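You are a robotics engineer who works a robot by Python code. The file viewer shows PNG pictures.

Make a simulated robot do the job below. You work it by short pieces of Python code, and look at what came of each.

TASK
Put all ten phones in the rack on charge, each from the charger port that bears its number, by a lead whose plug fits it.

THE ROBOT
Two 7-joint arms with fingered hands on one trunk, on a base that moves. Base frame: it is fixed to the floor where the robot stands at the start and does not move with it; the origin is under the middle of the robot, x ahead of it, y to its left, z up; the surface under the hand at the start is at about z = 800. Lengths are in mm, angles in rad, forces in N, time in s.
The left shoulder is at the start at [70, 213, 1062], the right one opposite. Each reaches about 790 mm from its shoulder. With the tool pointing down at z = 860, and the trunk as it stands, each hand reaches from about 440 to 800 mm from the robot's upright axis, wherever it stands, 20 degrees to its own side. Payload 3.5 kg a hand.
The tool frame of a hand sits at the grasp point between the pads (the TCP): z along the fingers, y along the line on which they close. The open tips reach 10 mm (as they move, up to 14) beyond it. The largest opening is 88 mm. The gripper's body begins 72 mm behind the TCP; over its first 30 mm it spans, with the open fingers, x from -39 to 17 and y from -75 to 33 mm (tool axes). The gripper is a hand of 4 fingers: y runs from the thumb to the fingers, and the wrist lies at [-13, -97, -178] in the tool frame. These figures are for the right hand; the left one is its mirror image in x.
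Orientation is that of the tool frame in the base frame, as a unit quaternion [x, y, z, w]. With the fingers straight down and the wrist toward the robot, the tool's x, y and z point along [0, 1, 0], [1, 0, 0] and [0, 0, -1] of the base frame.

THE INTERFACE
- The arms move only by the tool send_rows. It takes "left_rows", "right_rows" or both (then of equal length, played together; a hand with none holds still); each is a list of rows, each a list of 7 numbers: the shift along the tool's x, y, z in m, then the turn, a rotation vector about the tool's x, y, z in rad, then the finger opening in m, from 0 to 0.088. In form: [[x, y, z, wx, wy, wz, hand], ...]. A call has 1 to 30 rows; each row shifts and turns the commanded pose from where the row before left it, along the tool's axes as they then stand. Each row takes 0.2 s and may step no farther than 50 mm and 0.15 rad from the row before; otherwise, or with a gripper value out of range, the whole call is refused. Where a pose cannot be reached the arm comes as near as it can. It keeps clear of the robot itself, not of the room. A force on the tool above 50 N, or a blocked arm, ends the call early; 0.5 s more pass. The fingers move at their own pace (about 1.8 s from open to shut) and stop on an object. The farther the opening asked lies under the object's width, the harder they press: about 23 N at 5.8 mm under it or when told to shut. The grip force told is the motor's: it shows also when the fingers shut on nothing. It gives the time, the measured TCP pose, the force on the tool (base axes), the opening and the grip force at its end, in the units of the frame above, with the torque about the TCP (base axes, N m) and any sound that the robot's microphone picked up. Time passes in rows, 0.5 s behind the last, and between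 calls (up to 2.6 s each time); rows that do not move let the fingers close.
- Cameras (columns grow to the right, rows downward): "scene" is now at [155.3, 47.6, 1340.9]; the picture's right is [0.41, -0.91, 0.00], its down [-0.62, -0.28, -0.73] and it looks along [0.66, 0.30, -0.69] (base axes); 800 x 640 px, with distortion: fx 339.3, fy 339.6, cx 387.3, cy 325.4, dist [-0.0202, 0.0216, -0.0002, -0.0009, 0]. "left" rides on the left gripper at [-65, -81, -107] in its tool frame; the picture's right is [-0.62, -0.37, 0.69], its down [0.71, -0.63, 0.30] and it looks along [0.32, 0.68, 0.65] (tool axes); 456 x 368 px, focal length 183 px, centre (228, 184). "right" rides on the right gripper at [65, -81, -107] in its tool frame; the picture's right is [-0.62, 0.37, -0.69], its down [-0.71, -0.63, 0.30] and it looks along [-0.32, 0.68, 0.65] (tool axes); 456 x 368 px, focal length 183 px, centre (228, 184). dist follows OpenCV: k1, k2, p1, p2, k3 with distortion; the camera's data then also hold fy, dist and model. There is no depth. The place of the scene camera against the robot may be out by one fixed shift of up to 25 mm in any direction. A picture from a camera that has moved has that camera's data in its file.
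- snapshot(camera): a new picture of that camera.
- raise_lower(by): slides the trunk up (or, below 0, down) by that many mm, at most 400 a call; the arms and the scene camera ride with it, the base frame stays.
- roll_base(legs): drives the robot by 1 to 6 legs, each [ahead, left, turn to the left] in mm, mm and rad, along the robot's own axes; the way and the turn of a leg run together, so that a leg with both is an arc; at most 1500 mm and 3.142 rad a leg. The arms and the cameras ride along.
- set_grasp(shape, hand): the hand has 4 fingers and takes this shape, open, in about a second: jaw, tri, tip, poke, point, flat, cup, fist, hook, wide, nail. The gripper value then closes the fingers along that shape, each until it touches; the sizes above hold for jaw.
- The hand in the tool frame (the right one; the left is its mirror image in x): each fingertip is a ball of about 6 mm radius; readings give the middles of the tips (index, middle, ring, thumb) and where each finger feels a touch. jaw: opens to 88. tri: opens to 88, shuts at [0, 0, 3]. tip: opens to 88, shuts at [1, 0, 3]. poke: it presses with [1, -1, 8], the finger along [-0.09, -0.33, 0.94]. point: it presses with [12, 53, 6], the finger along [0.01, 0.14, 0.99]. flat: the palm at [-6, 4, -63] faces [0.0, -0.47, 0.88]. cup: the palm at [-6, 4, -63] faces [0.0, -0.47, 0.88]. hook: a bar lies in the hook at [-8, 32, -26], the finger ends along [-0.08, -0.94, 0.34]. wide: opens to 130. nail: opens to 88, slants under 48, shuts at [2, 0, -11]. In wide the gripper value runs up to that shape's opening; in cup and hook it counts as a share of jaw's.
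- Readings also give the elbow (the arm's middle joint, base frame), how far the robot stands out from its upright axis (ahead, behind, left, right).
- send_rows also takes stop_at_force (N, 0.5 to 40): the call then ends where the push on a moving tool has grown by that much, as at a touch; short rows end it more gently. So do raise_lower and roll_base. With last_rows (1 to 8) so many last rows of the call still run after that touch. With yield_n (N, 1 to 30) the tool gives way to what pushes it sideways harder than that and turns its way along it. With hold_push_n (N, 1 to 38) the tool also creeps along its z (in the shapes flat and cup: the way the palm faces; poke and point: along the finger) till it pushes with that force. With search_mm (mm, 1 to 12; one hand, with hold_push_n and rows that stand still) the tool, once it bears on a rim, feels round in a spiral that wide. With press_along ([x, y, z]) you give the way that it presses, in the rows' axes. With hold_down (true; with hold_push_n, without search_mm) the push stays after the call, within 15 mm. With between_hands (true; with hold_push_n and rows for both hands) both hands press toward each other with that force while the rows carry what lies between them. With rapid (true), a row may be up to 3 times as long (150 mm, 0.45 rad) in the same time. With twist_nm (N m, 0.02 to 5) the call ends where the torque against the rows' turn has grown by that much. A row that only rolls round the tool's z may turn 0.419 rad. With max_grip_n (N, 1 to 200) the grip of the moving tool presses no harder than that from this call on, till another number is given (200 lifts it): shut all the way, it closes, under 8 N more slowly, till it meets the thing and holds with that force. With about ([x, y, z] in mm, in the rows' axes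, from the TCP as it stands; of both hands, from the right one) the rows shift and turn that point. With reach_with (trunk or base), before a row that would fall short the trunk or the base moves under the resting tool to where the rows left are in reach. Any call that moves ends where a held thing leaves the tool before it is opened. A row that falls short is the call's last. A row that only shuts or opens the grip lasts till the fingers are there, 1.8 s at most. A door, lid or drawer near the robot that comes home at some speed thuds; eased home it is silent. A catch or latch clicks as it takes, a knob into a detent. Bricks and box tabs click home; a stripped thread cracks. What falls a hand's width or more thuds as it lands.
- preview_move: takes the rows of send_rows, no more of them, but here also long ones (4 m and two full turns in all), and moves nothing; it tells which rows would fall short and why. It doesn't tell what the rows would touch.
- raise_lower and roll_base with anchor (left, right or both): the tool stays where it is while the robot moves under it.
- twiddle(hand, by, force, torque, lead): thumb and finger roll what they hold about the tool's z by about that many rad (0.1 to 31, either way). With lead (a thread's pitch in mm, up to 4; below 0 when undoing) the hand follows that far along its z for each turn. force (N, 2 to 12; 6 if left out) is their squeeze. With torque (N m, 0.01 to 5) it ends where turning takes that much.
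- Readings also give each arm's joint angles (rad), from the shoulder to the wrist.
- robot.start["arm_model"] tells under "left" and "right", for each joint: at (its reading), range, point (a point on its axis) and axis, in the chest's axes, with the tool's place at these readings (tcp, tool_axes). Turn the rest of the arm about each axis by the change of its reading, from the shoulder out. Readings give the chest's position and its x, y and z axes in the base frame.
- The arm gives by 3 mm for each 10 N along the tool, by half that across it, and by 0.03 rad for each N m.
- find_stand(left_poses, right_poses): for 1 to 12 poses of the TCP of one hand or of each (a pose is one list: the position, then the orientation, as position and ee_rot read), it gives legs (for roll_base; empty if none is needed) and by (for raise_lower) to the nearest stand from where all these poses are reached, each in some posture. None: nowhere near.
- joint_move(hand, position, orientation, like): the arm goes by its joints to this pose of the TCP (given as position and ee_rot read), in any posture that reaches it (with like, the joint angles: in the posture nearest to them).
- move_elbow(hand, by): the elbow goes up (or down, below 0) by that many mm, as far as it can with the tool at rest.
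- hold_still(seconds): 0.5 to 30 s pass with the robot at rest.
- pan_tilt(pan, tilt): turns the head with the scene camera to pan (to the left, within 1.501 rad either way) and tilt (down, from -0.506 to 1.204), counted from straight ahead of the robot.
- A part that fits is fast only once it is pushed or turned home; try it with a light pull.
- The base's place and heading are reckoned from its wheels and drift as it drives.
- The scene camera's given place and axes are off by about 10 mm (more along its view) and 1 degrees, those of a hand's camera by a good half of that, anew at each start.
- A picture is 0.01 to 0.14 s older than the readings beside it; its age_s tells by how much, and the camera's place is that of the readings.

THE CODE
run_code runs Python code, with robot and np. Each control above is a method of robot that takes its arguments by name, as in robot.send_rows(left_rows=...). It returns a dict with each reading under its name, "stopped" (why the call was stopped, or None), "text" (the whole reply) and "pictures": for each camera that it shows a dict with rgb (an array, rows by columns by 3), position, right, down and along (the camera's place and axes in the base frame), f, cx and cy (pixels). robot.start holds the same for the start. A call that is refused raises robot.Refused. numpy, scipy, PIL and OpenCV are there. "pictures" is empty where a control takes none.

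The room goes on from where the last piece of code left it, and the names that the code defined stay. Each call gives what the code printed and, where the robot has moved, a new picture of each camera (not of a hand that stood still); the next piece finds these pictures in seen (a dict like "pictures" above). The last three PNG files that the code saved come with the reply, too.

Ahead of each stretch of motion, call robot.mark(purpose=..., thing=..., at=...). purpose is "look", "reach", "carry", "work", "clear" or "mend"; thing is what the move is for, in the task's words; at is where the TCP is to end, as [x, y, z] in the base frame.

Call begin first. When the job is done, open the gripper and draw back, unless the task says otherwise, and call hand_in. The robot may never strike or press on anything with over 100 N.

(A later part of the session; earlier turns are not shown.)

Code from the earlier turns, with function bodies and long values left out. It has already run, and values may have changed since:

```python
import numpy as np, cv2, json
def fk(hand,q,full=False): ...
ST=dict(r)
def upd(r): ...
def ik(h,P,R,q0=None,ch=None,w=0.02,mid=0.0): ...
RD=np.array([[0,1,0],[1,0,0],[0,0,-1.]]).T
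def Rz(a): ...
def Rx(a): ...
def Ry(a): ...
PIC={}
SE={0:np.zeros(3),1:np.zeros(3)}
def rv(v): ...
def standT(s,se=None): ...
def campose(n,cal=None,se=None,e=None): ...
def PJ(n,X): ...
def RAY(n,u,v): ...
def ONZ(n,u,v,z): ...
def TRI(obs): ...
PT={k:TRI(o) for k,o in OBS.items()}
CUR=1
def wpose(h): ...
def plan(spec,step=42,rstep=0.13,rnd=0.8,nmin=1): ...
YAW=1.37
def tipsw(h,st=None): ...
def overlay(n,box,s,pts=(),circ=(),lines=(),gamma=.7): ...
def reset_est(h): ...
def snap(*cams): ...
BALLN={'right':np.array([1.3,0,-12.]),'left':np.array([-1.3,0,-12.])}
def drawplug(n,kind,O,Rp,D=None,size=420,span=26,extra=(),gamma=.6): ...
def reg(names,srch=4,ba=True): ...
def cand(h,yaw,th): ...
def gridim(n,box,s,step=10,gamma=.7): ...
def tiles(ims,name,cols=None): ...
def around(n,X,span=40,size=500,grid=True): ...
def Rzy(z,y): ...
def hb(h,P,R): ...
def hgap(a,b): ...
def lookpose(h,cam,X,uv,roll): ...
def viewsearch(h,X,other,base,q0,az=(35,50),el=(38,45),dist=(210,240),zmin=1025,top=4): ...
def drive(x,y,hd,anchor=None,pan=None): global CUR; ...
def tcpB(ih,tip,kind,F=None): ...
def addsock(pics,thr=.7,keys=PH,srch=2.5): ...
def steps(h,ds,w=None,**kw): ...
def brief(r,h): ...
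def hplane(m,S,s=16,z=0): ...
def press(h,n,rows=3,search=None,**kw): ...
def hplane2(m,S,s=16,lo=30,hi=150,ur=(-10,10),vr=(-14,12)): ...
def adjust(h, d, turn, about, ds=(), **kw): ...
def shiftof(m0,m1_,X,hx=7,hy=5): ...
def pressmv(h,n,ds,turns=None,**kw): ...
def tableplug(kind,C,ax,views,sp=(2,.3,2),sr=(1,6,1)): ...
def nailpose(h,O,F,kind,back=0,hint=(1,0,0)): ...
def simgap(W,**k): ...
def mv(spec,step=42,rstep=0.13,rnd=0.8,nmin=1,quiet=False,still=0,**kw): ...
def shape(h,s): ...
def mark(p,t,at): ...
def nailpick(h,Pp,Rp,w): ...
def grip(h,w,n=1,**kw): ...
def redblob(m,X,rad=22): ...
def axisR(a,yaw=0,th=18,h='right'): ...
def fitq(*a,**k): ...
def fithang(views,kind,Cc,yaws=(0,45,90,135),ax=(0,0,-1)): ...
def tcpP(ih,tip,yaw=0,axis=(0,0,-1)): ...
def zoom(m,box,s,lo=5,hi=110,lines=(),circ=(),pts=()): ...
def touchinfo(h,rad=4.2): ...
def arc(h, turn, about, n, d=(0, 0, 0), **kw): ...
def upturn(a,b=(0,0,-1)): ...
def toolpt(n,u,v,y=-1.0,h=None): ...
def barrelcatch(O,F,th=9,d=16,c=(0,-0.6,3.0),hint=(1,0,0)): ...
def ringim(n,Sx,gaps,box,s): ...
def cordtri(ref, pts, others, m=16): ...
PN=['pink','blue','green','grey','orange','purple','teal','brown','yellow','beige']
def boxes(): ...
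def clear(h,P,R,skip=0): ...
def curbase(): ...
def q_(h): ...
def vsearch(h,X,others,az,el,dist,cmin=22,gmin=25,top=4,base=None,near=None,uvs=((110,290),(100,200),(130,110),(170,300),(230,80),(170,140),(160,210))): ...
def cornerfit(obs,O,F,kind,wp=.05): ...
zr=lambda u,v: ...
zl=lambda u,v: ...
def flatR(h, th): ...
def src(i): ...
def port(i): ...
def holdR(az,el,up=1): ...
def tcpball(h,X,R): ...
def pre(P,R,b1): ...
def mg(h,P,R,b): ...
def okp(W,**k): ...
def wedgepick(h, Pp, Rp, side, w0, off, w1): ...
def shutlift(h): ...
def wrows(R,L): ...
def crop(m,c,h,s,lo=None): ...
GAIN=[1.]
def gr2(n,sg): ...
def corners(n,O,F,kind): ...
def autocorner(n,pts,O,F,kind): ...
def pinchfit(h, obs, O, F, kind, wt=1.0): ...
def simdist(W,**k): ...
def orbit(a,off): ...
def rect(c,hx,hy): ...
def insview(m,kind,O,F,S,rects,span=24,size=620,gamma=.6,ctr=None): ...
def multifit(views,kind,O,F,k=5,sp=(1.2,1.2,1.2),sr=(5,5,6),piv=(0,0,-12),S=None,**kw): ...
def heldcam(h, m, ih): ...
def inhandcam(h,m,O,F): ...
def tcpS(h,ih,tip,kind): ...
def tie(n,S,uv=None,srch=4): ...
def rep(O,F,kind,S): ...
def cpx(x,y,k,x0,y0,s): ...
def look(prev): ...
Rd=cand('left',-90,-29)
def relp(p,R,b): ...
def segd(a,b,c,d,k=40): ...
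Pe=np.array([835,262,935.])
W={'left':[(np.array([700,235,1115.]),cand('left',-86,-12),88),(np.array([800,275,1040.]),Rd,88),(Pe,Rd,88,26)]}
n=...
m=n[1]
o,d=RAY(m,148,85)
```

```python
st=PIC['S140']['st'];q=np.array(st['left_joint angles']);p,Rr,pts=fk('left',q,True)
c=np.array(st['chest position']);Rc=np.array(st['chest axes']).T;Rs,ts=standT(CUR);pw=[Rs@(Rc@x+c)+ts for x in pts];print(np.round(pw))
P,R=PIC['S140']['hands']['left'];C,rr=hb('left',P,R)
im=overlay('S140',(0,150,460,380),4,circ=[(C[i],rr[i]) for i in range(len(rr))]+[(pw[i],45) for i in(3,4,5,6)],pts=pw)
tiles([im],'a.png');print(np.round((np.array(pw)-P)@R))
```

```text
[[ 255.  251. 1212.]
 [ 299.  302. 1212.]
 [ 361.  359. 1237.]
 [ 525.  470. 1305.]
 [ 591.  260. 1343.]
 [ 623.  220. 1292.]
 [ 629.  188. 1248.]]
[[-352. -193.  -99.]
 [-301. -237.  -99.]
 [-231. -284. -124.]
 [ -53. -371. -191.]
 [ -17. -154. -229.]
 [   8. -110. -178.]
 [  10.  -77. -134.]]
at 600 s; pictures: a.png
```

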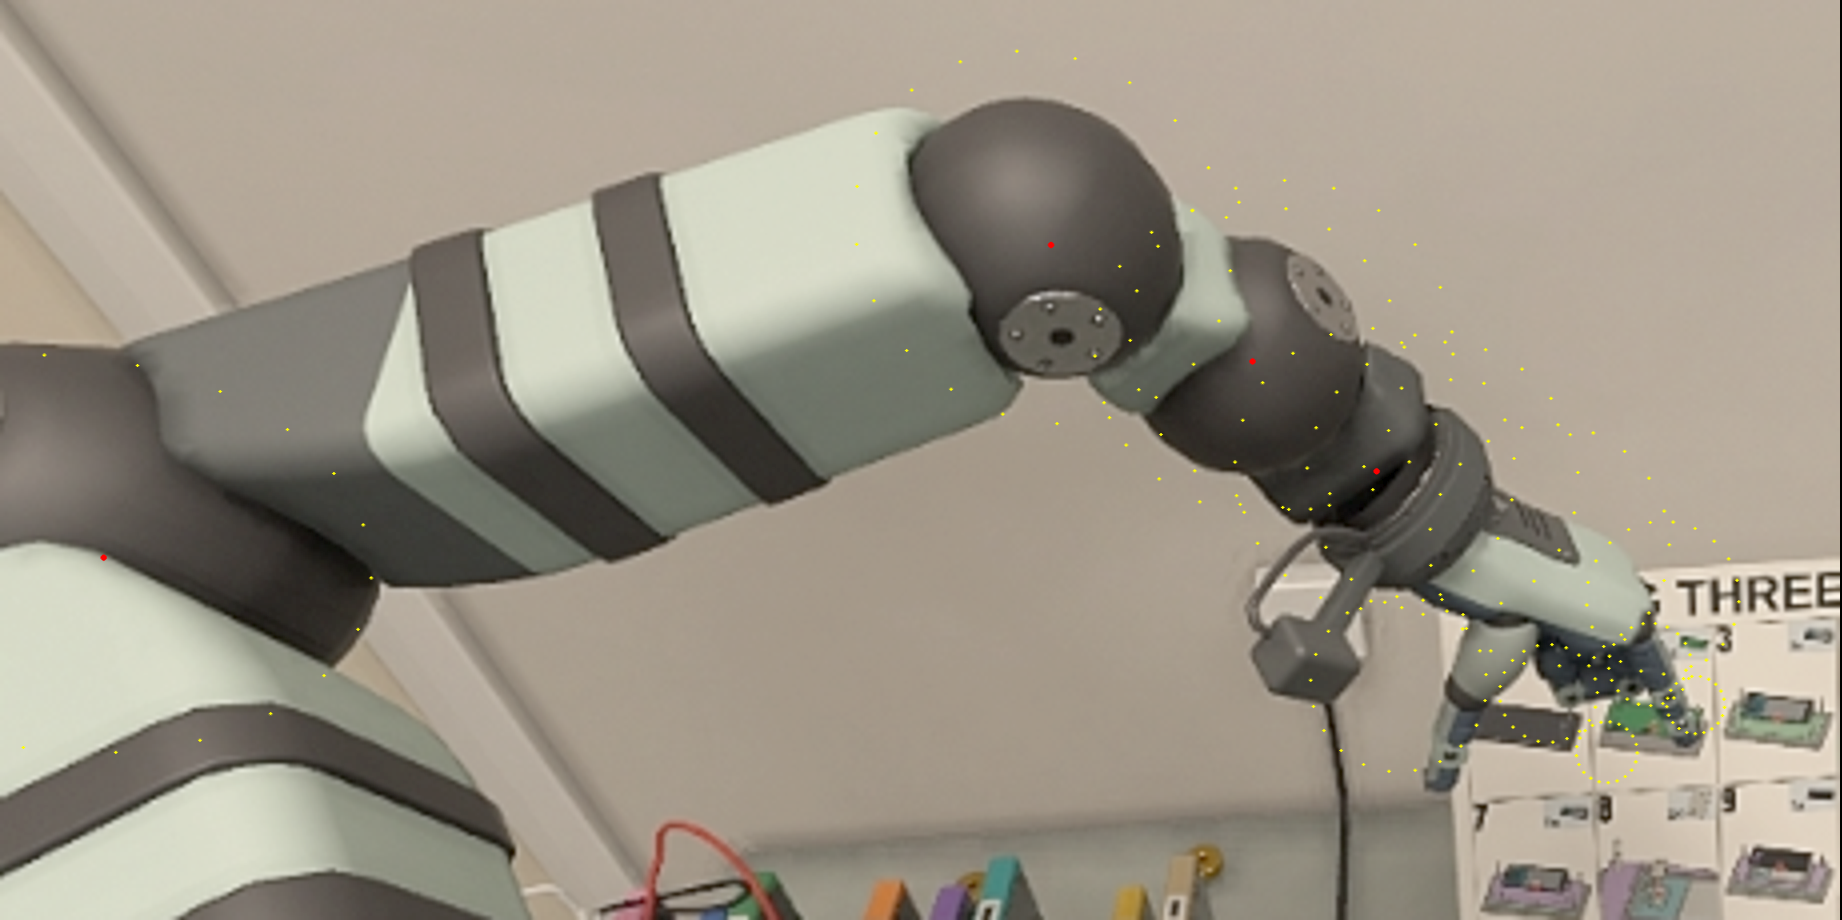

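```python
def hsph(h,w,nail=True):
    s=np.clip((48-w)/20,0,1) if nail else 0;a=6+w/2
    L=[(-1,a,2.5-12*s,6.5),(-2,a+6+8*s if w<60 else a+1,-14,8),(-4,min(a+14+14*s,48) if w<60 else 46,-33,9),(-6,30,-66,14),(-1,-a,1-13*s,6.5),(-2,-a-3-10*s if w<60 else -a,-19,9),(-6,-max(32,a*.8),-48,14),(-6,-26,-78,19),
       (7,-3,-41,8),(21,-6,-47,8),(10,18,-36,9),(26,16,-42,9),(12,30,-64,14),(27,27,-68,13),(8,5,-82,24),(8,-22,-98,28),(10,-55,-122,33),(13,-72,-140,32),(13,-97,-178,32),(-69,-88,-114,20),(-35,-72,-118,12)]
    L=np.array(L,float)
    if h=='right': L[:,0]*=-1
    return L
def boxd(C,lo,hi):
    lo,hi=np.array(lo,float),np.array(hi,float);d=np.maximum(lo-C,C-hi);return np.linalg.norm(np.maximum(d,0),axis=1)+np.minimum(d.max(1),0)
bu=np.array([143,0,265.]);bl=np.linalg.norm(bu);bu/=bl;bn=np.array([bu[2],0,-bu[0]])
def obst(C):
    Q=C-[666,0,801];D={}
    D['wall']=911-.024*C[:,1]-C[:,0];D['box']=boxd(C,(881,226,951),(920,292,1014))
    D['board']=boxd(np.c_[Q@bu,C[:,1],Q@bn],(0,-235,0),(bl,177,4))
    D['wedge']=np.maximum.reduce([C[:,1]-94,(C[:,0]-847+.31*(C[:,2]-801))*.955,-(Q@bn),-190-C[:,1]])
    D['phones']=np.min([boxd(C,PT[k]+[-39,-6.5,-170],PT[k]+[35,6.5,1]) for k in PN]+[boxd(C,(620,286,800),(745,612,852)),boxd(C,(553,288,800),(622,612,863))],0)
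    D['mains']=np.minimum(boxd(C,(600,250,800),(900,259,807)),boxd(C,(890,250,800),(910,260,955)));D['nut']=boxd(C,(846,333,800),(874,361,808));D['table']=C[:,2]-800
    return D
def clr(h,P,R,w,arm=False,q0=None,skiptips=True,base=None):
    L=hsph(h,w);C=P+L[:,:3]@R.T;r=L[:,3];mgn=None
    if arm:
        bb=base or curbase();ch=(np.array(bb[:3],float),Rz(bb[3]));s=ik(h,P,R,q_(h) if q0 is None else q0,ch,w=.001,mid=.25);mgn=s['margin'] if s['ep']<2 else -1
        pts=np.array(fk(h,s['q'],True)[2])@ch[1].T+ch[0];A=[pts[4]+(pts[3]-pts[4])*t for t in np.linspace(0,1,7)];C=np.r_[C,A];r=np.r_[r,[36,40,41,42,44,46,52]]
    out={}
    for k,d in obst(C).items():
        d=d-r
        if k=='table' and skiptips: d[[0,1,4,5]]=99
        out[k]=(round(float(d.min())),int(d.argmin()))
    return (min(v[0] for v in out.values()),{k:v for k,v in out.items() if v[0]<22},None if mgn is None else round(float(mgn),2))
print('now',clr('left',*wpose('left'),88,True))
def dragpose(x,y,yaw,th,tilt=-3,z=813.3):
    R=Rz(YAW+yaw)@RD@Ry(-th)@Rx(tilt);return np.array([x,y,z])-R@[0,49,2.3],R
for a in[(885,86,-90,29),(885,86,-90,24),(885,86,-80,28),(882,130,-90,24),(875,170,-90,18),(865,205,-90,12),(862,225,-90,10),(875,170,-75,18),(862,205,-65,12)]:
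    P_,R_=dragpose(*a);print(a,clr('left',P_,R_,88,True),(P_+R_@[0,-50,.6]).round())
```

```text
now (25, {}, 0.51)
(885, 86, -90, 29) (-103, {'wall': (-103, 18), 'box': (-9, 19), 'mains': (7, 19)}, -1.0) [881. 185. 810.]
(885, 86, -90, 24) (-90, {'wall': (-90, 18), 'box': (1, 19), 'mains': (15, 19)}, -1.0) [881. 185. 810.]
(885, 86, -80, 28) (-72, {'wall': (-72, 18), 'box': (-7, 18), 'mains': (1, 17)}, -1.0) [864. 183. 810.]
(882, 130, -90, 24) (-88, {'wall': (-88, 18), 'box': (0, 17), 'mains': (-15, 20)}, -1.0) [878. 229. 810.]
(875, 170, -90, 18) (-66, {'wall': (-66, 18), 'box': (-16, 17), 'mains': (-25, 15)}, -1.0) [872. 269. 810.]
(865, 205, -90, 12) (-40, {'wall': (-40, 18), 'box': (1, 16), 'mains': (-23, 14)}, -1.0) [862. 304. 810.]
(862, 225, -90, 10) (-31, {'wall': (-31, 18), 'box': (16, 16), 'mains': (-15, 13), 'nut': (3, 4)}, -1.0) [859. 324. 810.]
(875, 170, -75, 18) (-27, {'wall': (-23, 18), 'box': (-11, 17), 'mains': (-27, 15)}, -1.0) [846. 265. 810.]
(862, 205, -65, 12) (-8, {'wall': (5, 13), 'box': (19, 16), 'phones': (12, 19), 'mains': (-8, 13)}, 0.48) [817. 293. 810.]
at 600 s; pictures: none, as the robot has not moved
```

```python
def dragpose(x,y,yaw,th,tilt=3,z=813.3):
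    R=Rz(YAW+yaw)@RD@Ry(th)@Rx(tilt);return np.array([x,y,z])-R@[0,49,2.3],R
for a in[(885,86,-90,29),(885,86,-90,24),(885,86,-90,20),(882,130,-90,24),(875,170,-90,20),(865,205,-90,15),(860,225,-90,12),(875,170,-75,18),(862,205,-75,12)]:
    P_,R_=dragpose(*a);print(a,clr('left',P_,R_,88,True),(P_+R_@[0,-50,.6]).round())
best=[]
for x in(830,845,860):
  for y in(170,190,205,220,235):
    for yaw in(0,-12,-24):
      for ln in(0,10,20):
        R_=Rz(yaw)@Rx(0)@RD@Ry(-ln);P_=np.array([x,y,807.])-R_@BALLN['left'];c=clr('left',P_,R_,24)
        best.append((c[0],x,y,yaw,ln,c[1],P_,R_))
best.sort(key=lambda t:-t[0]+.1*abs(t[3]))
for t in best[:8]: print(t[:6],clr('left',t[6],t[7],24,True))
```

```text
(885, 86, -90, 29) (6, {'wall': (14, 11), 'board': (20, 18), 'wedge': (6, 3)}, 0.78) [879. 185. 819.]
(885, 86, -90, 24) (10, {'wall': (10, 11), 'wedge': (11, 3)}, 0.67) [880. 185. 820.]
(885, 86, -90, 20) (6, {'wall': (6, 11), 'box': (14, 17), 'wedge': (16, 3)}, 0.58) [880. 185. 820.]
(882, 130, -90, 24) (12, {'wall': (12, 11), 'box': (14, 16), 'mains': (18, 4)}, 0.74) [877. 229. 820.]
(875, 170, -90, 20) (9, {'wall': (14, 11), 'box': (12, 16), 'phones': (21, 19), 'mains': (9, 4)}, 0.72) [870. 269. 820.]
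(865, 205, -90, 15) (10, {'wall': (19, 11), 'box': (11, 16), 'phones': (18, 19), 'mains': (10, 11)}, 0.67) [861. 304. 820.]
(860, 225, -90, 12) (6, {'wall': (21, 11), 'box': (18, 16), 'phones': (18, 19), 'mains': (6, 11), 'nut': (8, 4)}, 0.61) [856. 324. 820.]
(875, 170, -75, 18) (7, {'wall': (20, 13), 'mains': (7, 4)}, 0.96) [845. 264. 820.]
(862, 205, -75, 12) (-8, {'phones': (-8, 19), 'mains': (15, 11)}, 0.93) [833. 299. 820.]
(9, 830, 205, -24, 20, {'wall': (19, 13), 'board': (18, 19), 'phones': (12, 18), 'mains': (9, 13), 'table': (17, 10)}) (9, {'wall': (19, 13), 'board': (18, 19), 'phones': (12, 18), 'mains': (9, 13), 'table': (17, 10)}, 1.07)
(5, 845, 205, 0, 0, {'wall': (6, 2), 'board': (5, 19), 'mains': (12, 13), 'table': (19, 2)}) (5, {'wall': (6, 2), 'board': (5, 19), 'mains': (12, 13), 'table': (19, 2)}, 1.02)
(5, 845, 220, 0, 0, {'wall': (6, 2), 'board': (5, 19), 'mains': (5, 13), 'table': (19, 2)}) (5, {'wall': (6, 2), 'board': (5, 19), 'mains': (5, 13), 'table': (19, 2)}, 1.04)
(4, 830, 220, -24, 20, {'wall': (19, 13), 'phones': (12, 18), 'mains': (4, 13), 'table': (17, 10)}) (4, {'wall': (19, 13), 'phones': (12, 18), 'mains': (4, 13), 'table': (17, 10)}, 1.07)
(4, 845, 190, -24, 20, {'wall': (4, 13), 'board': (6, 19), 'mains': (16, 13), 'table': (17, 10)}) (4, {'wall': (4, 13), 'board': (6, 19), 'phones': (10, 21), 'mains': (16, 13), 'table': (17, 10)}, 0.96)
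(1, 845, 235, 0, 0, {'wall': (5, 2), 'board': (5, 19), 'mains': (1, 12), 'table': (19, 2)}) (1, {'wall': (5, 2), 'board': (5, 19), 'mains': (1, 12), 'table': (19, 2)}, 1.05)
(1, 845, 235, 0, 10, {'wall': (5, 2), 'board': (2, 19), 'phones': (8, 18), 'mains': (1, 12), 'table': (19, 2)}) (1, {'wall': (5, 2), 'board': (2, 19), 'phones': (8, 18), 'mains': (1, 12), 'table': (19, 2)}, 1.22)
(3, 830, 190, -24, 20, {'wall': (19, 13), 'board': (3, 19), 'phones': (15, 18), 'mains': (21, 13), 'table': (17, 10)}) (3, {'wall': (19, 13), 'board': (3, 19), 'phones': (10, 21), 'mains': (21, 13), 'table': (17, 10)}, 1.07)
at 600 s; pictures: none, as the robot has not moved
```

```python
ims=[]
for m_ in('S122','R194'):
    P,R=PIC[m_]['hands']['left'];L=hsph('left',13);C=P+L[:,:3]@R.T;c=PJ(m_,P+R@[-15,-15,-55]);hp=58 if m_[0]=='S' else 66
    ims.append(overlay(m_,(c[0]-hp,c[1]-hp,c[0]+hp,c[1]+hp),460/hp,circ=[(C[i],L[i,3]) for i in(0,1,2,3,5,11,13,19)]))
tiles(ims,'a.png')
```

```text
at 600 s; pictures: a.png
```

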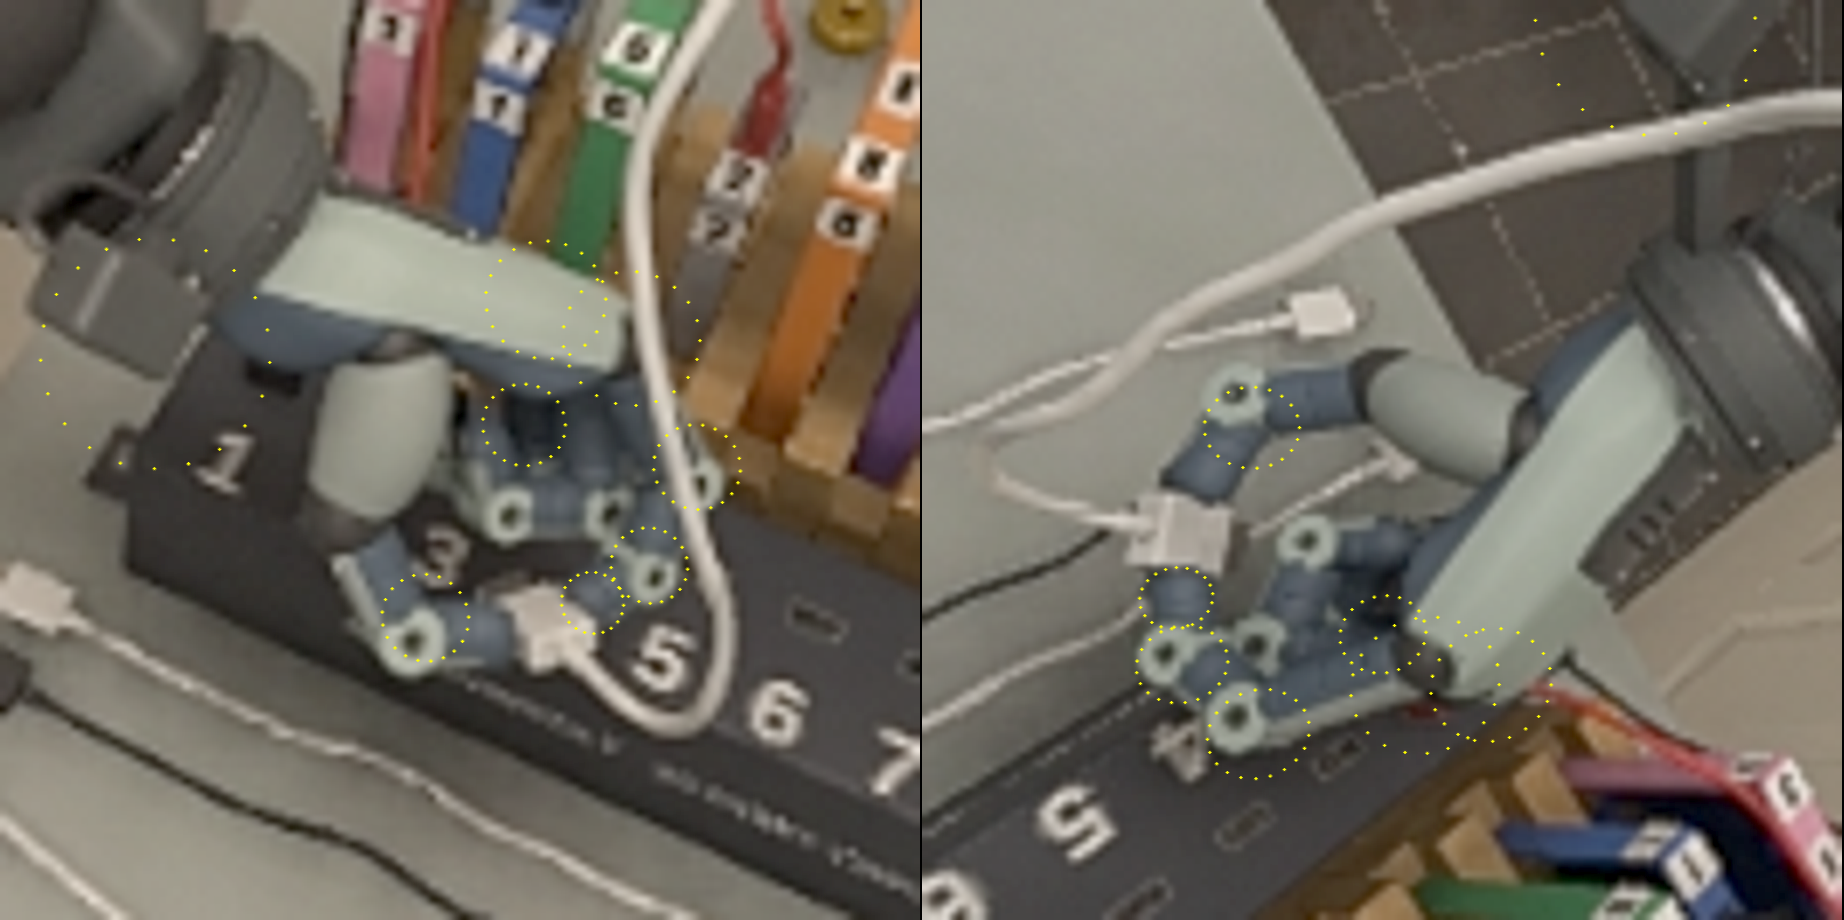

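```python
def pathclr(h,W,w=None,arm=True,**k):
    rows=plan(W,**k)[h+'_rows'];P,R=wpose(h);o=[]
    for q in rows:
        P=P+R@np.array(q[:3])*1000;R=R@rv(q[3:6]);c=clr(h,P,R,q[6]*1000,arm);k_=min(c[1],key=lambda z:c[1][z][0]) if c[1] else '';o.append('%d%s'%(c[0],k_[:3]))
    print(o)
W={'left':[(*dragpose(858,170,-90,26,z=915),88),(*dragpose(876,125,-90,25,z=868),88,22),(*dragpose(883,90,-90,25,z=838),88,16)]}
pathclr('left',W,step=28)
if okp(W,step=28):
    r=mv(W,step=28,still=1);n=snap('scene','left');reg(n[:1]);print(ST['left_elbow'],tipsw('left')[[0,3]])
    tiles([around(n[0],np.array([820,220,900.]),160,700,False),gridim(n[1],(170,110,310,250),6,10,gamma=.6)],'a.png')
```

```text
['18pho', '13pho', '15pho', '23', '22', '18wal', '16wal', '14wal', '13wal']
left [882.3 135.  843.9] F [0.4, -0.6, 1.2] w 82.5 g 0.1 t 602.5  []
   err [ 2.5 -3.8  1.5] [-0.1  0.1  0. ] q [1.5, 0.9, 0.7, 0.9, 0.0, -0.4, -2.0]
snap ['S142', 'L196']
{'S142': (11, array([-0. , -0.1, -0.1,  0.3, -0.5,  0.1]))}
[596.7, 327.2, 1185.6] [[884.56  86.6  839.36]
 [878.44 185.47 844.91]]
at 603 s; pictures: scene, left, a.png
```

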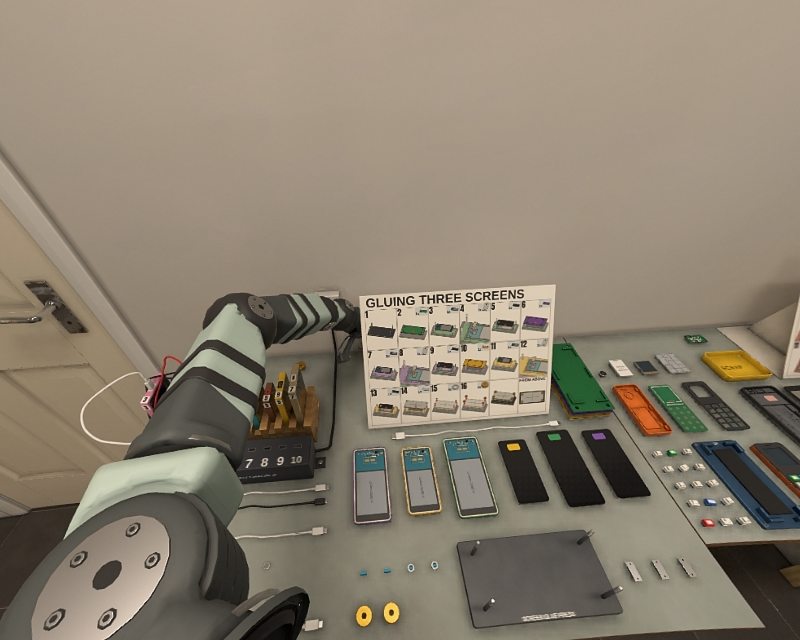

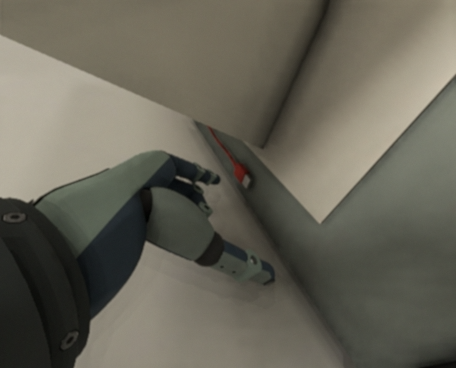

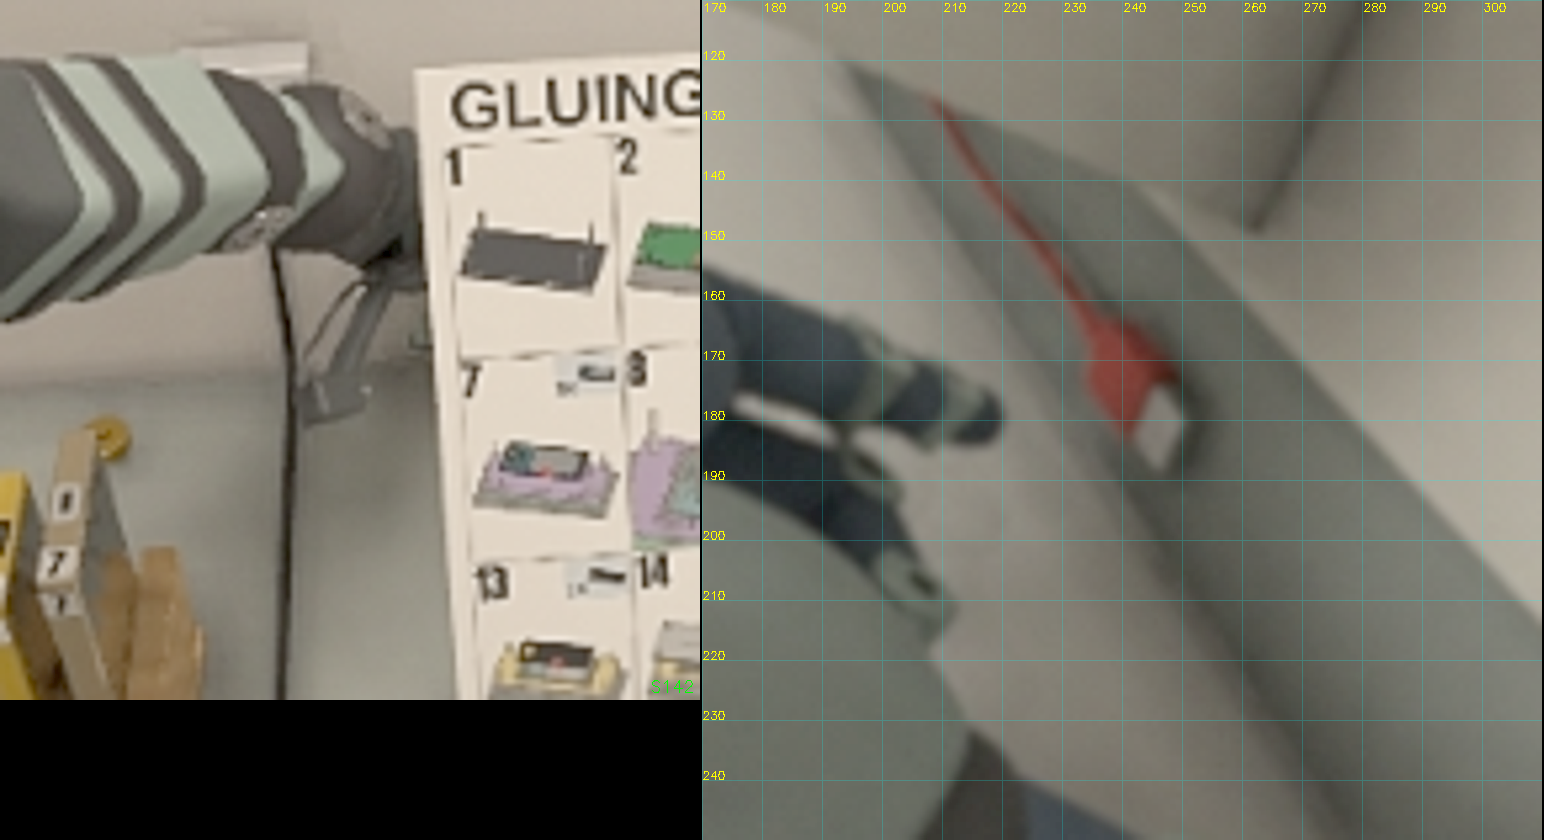

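```python
m2=n[1];GAIN[0]=1.5
print('plate',TRI({m:(284.5,162.3),m2:(321.5,224)}),'foot',TRI({m:(260.5,131),m2:(262.5,149)}),'plug',TRI({m:(249,148.5),m2:(240,172)}))
O,F=tableplug('A',[884,80],[0,1,0],[m2],sp=(3,.4,4),sr=(1,6,1))
print([ONZ(m2,u,v,800).round() for u,v in((225,165),(255,208),(280,247))],[ONZ(m2,u,v,802).round() for u,v in((209,127),(220,144),(230,157))])
tiles([drawplug(m2,'A',O,F,size=450,span=30),drawplug(m,'A',O,F,size=450,span=30)],'a.png')
```

```text
plate [848.58 177.33 805.72] foot [840.92  93.7  803.93] plug [890.85  67.59 796.91]
fit A score 60.0 shift [ 0.01  0.02 -1.98] turn [ 0.24 -0.1   0.08]
A centre [884.01  78.02 803.88] axis [-0.  1.  0.]
[array([904.,  36., 800.]), array([901., 117., 800.]), array([902., 164., 800.])] [array([885., -37., 802.]), array([887.,  10., 802.]), array([885.,  44., 802.])]
at 603 s; pictures: a.png
```

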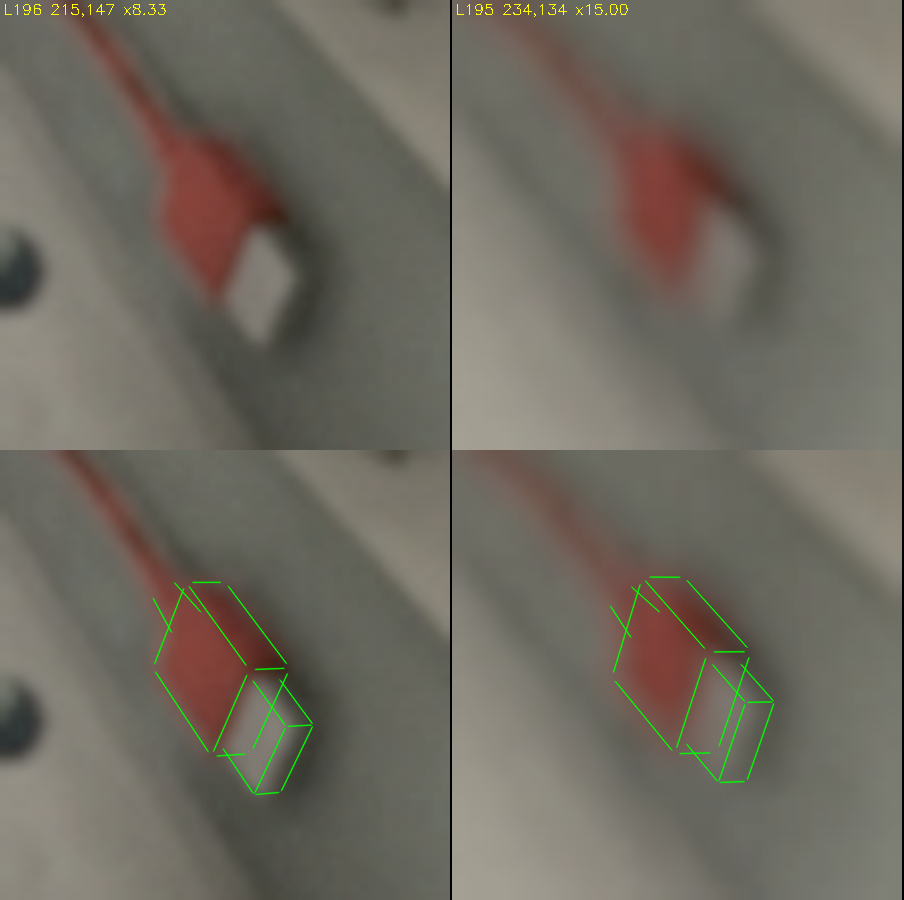

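```python
mark('reach','red lead for phone 5',dragpose(883.5,80,-90,26.5)[0])
r=mv({'left':[(*dragpose(883.5,80.5,-90,26.5,z=823),88),(*dragpose(883.5,80.5,-90,26.5,z=816),88,5)]},step=10)
r=pressmv('left',3,[[0,0,0]]*6);print(tipsw('left')[[0,3]])
n=snap('left');O,F=tableplug('A',[884,78],[0,1,0],n,sp=(2,.4,3),sr=(1,4,1))
tiles([drawplug(n[0],'A',O,F,size=450,span=30)],'a.png')
```

```text
left [880.7 129.1 820.5] F [-0.4, 0.2, 0.2] w 82.5 g 0.1 t 604.5  []
   err [ 1.3 -0.4  0.4] [ 0.1 -0.1  0.2] q [1.5, 0.8, 0.7, 0.9, -0.0, -0.3, -1.9]
left [882.3 127.4 817.4] F [0.1, 0.1, 3.3] w 80.7 g 0.1 t 605.8  ['left_mean force: [-0.24, 0.13, 1.18]', 'left_touch: [[-2.6, 51.2, 6.0], -, -, -]']
   moved [ 1.61 -1.69 -3.13]
[[885.68  79.74 813.53]
 [879.66 177.63 818.78]]
snap ['L197']
fit A score 47.7 shift [ 0.89 -0.01  0.78] turn [ 0.06 -1.55  0.07]
A centre [884.89  78.78 803.91] axis [-0.03  1.    0.  ]
at 606 s; pictures: scene, left, a.png
```

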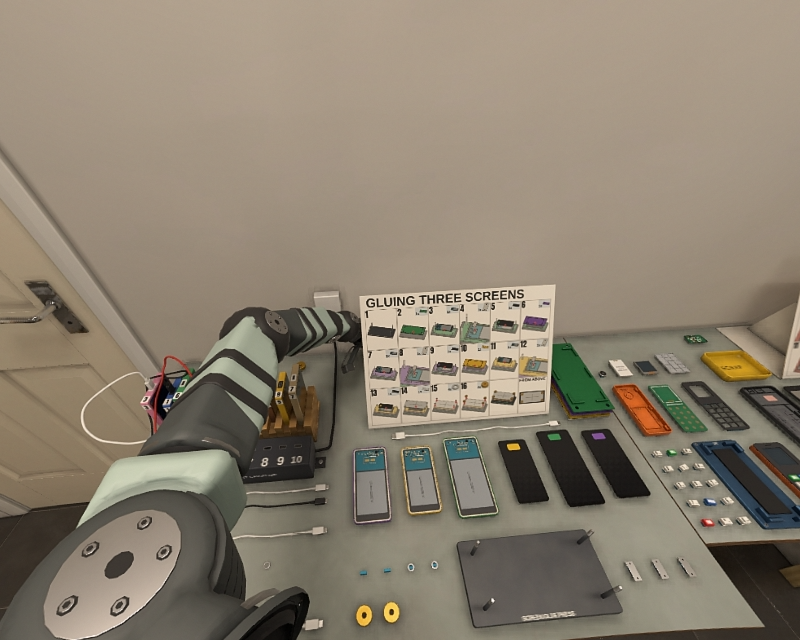

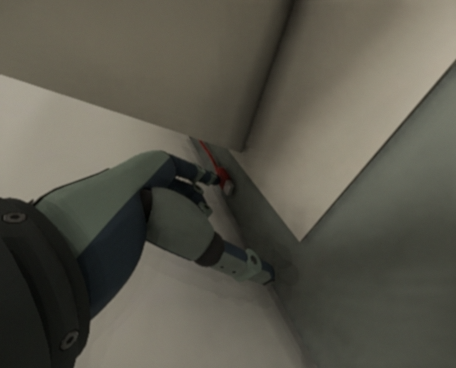

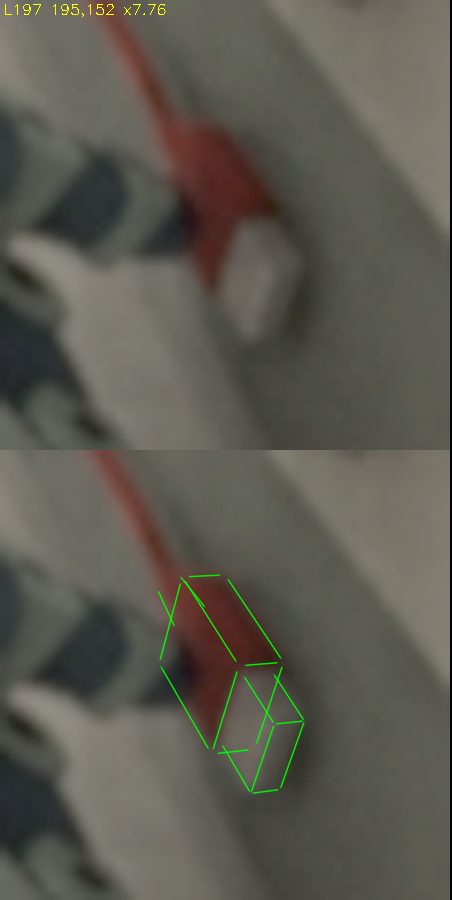

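```python
def dragmv(h,wps,n=2.8,step=8,**kw):
    P,R=wpose(h);d=R.T@np.array([0,0,-1.]);rows=plan({h:wps},step,.04,.8,1)[h+'_rows'];print(len(rows),'rows')
    r=upd(robot.send_rows(**{h+'_rows':rows[:30]},hold_push_n=n,press_along=[float(x) for x in d],**kw));reset_est(h);brief(r,h);print(tipsw(h)[[0,3]]);return r
zt=(wpose('left')[0]+wpose('left')[1]@[0,49,2.3])[2]
W=[(*dragpose(881,125,-90,25,z=zt),88),(*dragpose(868,178,-90,19,z=zt),88)];pathclr('left',{'left':W},step=14)
mark('work','red lead for phone 5',W[-1][0]);r=dragmv('left',W)
n=snap('left');t=tipsw('left')[0];O,F=tableplug('A',t[:2]-[0,1],[0,1,0],n,sp=(3,.4,3),sr=(1,8,1))
tiles([drawplug(n[0],'A',O,F,size=450,span=40)],'a.png')
```

```text
['8wed', '7wed', '14wal', '14wal', '14mai', '5mai', '4mai', '9mai', '14pho']
14 rows
left [864.4 229.6 810.3] F [0.7, -0.3, 1.2] w 87.8 g 0.1 t 609.8  ['left_touch: [[-2.3, 49.0, 7.2], -, -, -]']
[[867.81 180.19 805.15]
 [861.67 282.01 813.36]]
snap ['L198']
fit A score 16.8 shift [-1.75 -0.09 -6.07] turn [ 0.13 -5.05 -0.01]
A centre [865.6  173.25 803.99] axis [-0.09  1.    0.  ]
at 610 s; pictures: scene, left, a.png
```

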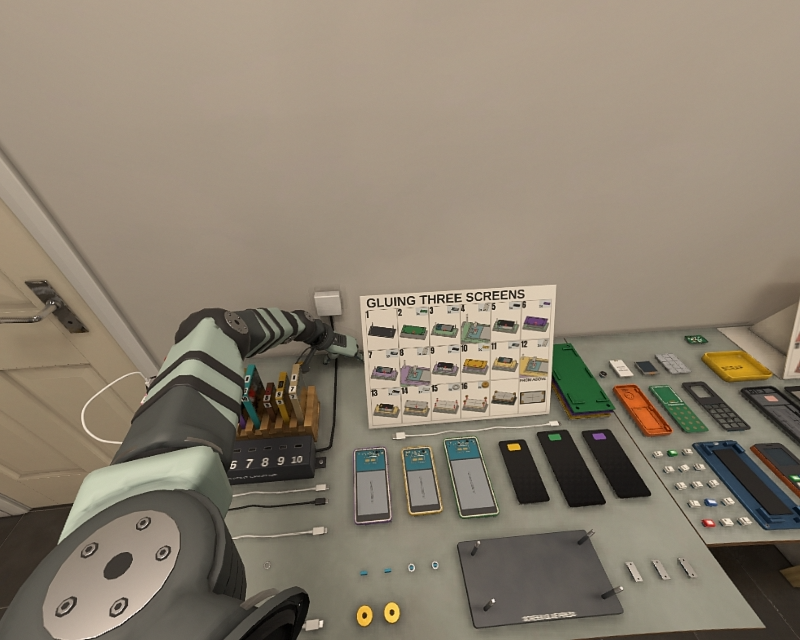

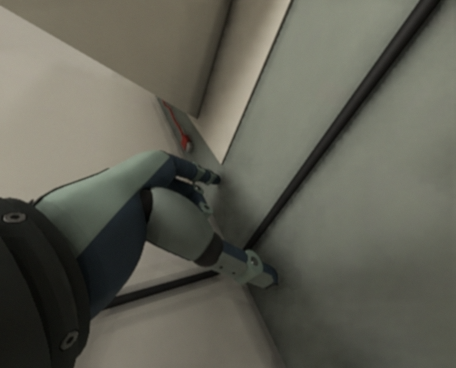

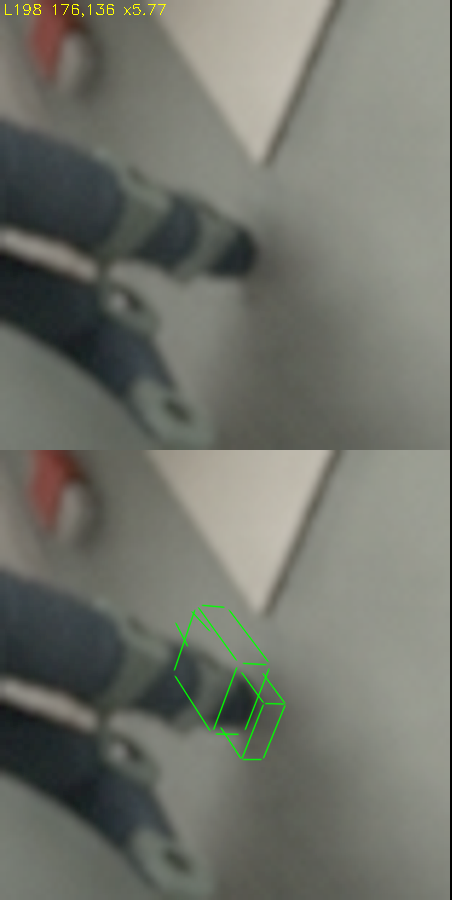

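```python
c=ONZ(n[0],185,142.5,805);print(c);O,F=tableplug('A',c[:2],[0,1,0],n,sp=(2,.4,4),sr=(1,8,1))
print('plate',ONZ(n[0],221.5,164.7,801.5),ONZ('L197',301.5,241.5,801.5),'foot',ONZ(n[0],197,117.5,802),ONZ('L197',241.5,152,802))
tiles([drawplug(n[0],'A',O,F,size=450,span=30)],'a.png')
for a in[(893,62,-90,30),(893,62,-90,34),(893,62,-97,32),(876,62,-90,22),(876,62,-97,20),(885,62,-97,26),(885,50,-100,26)]:
    P_,R_=dragpose(*a,z=806.5);print(a,clr('left',P_,R_,88,True))
```

```text
[884.54  79.02 805.  ]
fit A score 40.5 shift [-0.37  0.07  0.51] turn [ 0.12 -1.62  0.04]
A centre [884.17  79.53 803.83] axis [-0.03  1.    0.  ]
plate [851.88 175.27 801.5 ] [851.86 175.69 801.5 ] foot [842.7   86.82 802.  ] [843.91  90.21 802.  ]
(893, 62, -90, 30) (5, {'wall': (8, 11), 'board': (10, 18), 'wedge': (5, 15)}, 0.66)
(893, 62, -90, 34) (3, {'wall': (11, 0), 'board': (4, 18), 'wedge': (3, 14)}, 0.74)
(893, 62, -97, 32) (2, {'wall': (2, 4), 'wedge': (10, 3)}, 0.53)
(876, 62, -90, 22) (3, {'wall': (18, 11), 'board': (12, 18), 'wedge': (3, 3)}, 0.65)
(876, 62, -97, 20) (8, {'wall': (12, 11), 'box': (17, 18), 'board': (16, 21), 'wedge': (8, 3)}, 0.37)
(885, 62, -97, 26) (9, {'wall': (9, 11), 'wedge': (9, 3)}, 0.48)
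(885, 50, -100, 26) (5, {'wall': (5, 4), 'board': (7, 21), 'wedge': (10, 3)}, 0.3)
at 610 s; pictures: a.png
```

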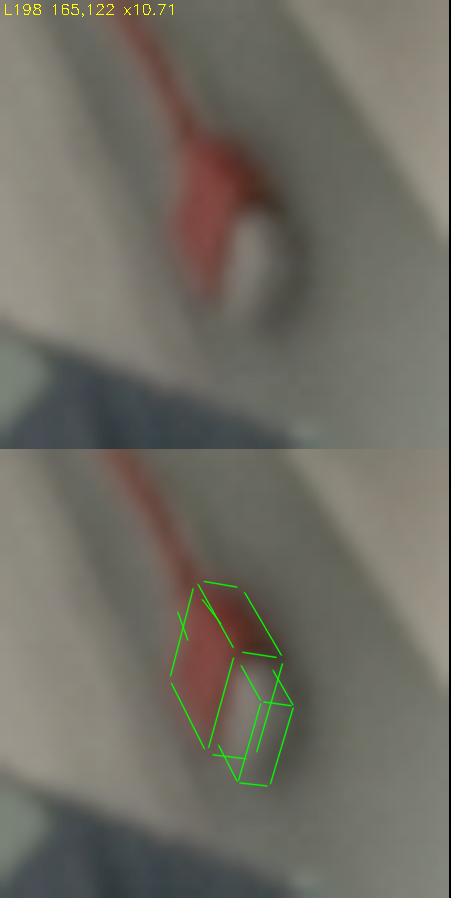

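```python
def lenpose(ci,ct,th,z=806.6,w=30):
    ci,ct=np.array(ci,float),np.array(ct,float);az=np.degrees(np.arctan2(*(ci-ct)[::-1]));R=Rz(az)@RD@Ry(th)
    return np.r_[(ci+ct)/2,z]-R@[-1.3,0,-10.5],R
for ci,ct in(((876.4,63.6),(886,104.2)),((876.4,63.6),(889,104.2)),((892.5,63.6),(886,104.2))):
    for th in(18,22,26,30,34):
        P_,R_=lenpose(ci,ct,th);print(ci,ct,th,clr('left',P_,R_,38,True))
```

```text
(876.4, 63.6) (886, 104.2) 18 (-5, {'wall': (3, 17), 'box': (10, 18), 'board': (-5, 21), 'wedge': (9, 3), 'table': (18, 2)}, -1.0)
(876.4, 63.6) (886, 104.2) 22 (-3, {'wall': (10, 11), 'box': (12, 18), 'board': (-3, 21), 'wedge': (5, 3), 'table': (17, 2)}, -1.0)
(876.4, 63.6) (886, 104.2) 26 (-1, {'wall': (12, 11), 'box': (18, 18), 'board': (-1, 21), 'wedge': (1, 3), 'table': (17, 2)}, -1.0)
(876.4, 63.6) (886, 104.2) 30 (-2, {'wall': (12, 4), 'board': (1, 21), 'wedge': (-2, 3), 'table': (16, 2)}, -1.0)
(876.4, 63.6) (886, 104.2) 34 (-6, {'wall': (12, 4), 'board': (9, 21), 'wedge': (-6, 3), 'table': (15, 2)}, 0.27)
(876.4, 63.6) (889, 104.2) 18 (-4, {'wall': (-4, 17), 'box': (7, 18), 'board': (-4, 21), 'wedge': (9, 3), 'table': (18, 2)}, -1.0)
(876.4, 63.6) (889, 104.2) 22 (-2, {'wall': (5, 17), 'box': (7, 18), 'board': (-2, 21), 'wedge': (5, 3), 'table': (17, 2)}, -1.0)
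(876.4, 63.6) (889, 104.2) 26 (1, {'wall': (9, 4), 'box': (10, 18), 'board': (1, 21), 'wedge': (1, 3), 'table': (17, 2)}, -1.0)
(876.4, 63.6) (889, 104.2) 30 (-2, {'wall': (9, 4), 'box': (15, 18), 'board': (3, 21), 'wedge': (-2, 3), 'table': (16, 2)}, -1.0)
(876.4, 63.6) (889, 104.2) 34 (-6, {'wall': (9, 4), 'board': (6, 21), 'wedge': (-6, 3), 'table': (15, 2)}, -1.0)
(892.5, 63.6) (886, 104.2) 18 (-17, {'wall': (-8, 11), 'board': (-17, 21), 'wedge': (11, 16), 'table': (18, 2)}, -1.0)
(892.5, 63.6) (886, 104.2) 22 (-16, {'wall': (-5, 11), 'board': (-16, 21), 'wedge': (6, 16), 'table': (17, 2)}, 0.27)
(892.5, 63.6) (886, 104.2) 26 (-8, {'wall': (-2, 11), 'board': (-8, 21), 'wedge': (5, 7), 'table': (17, 2)}, 0.47)
(892.5, 63.6) (886, 104.2) 30 (-4, {'wall': (1, 11), 'board': (-4, 21), 'wedge': (0, 7), 'table': (16, 2)}, 0.57)
(892.5, 63.6) (886, 104.2) 34 (-5, {'wall': (4, 11), 'board': (-3, 21), 'wedge': (-5, 15), 'table': (15, 2)}, 0.64)
at 610 s; pictures: none, as the robot has not moved
```

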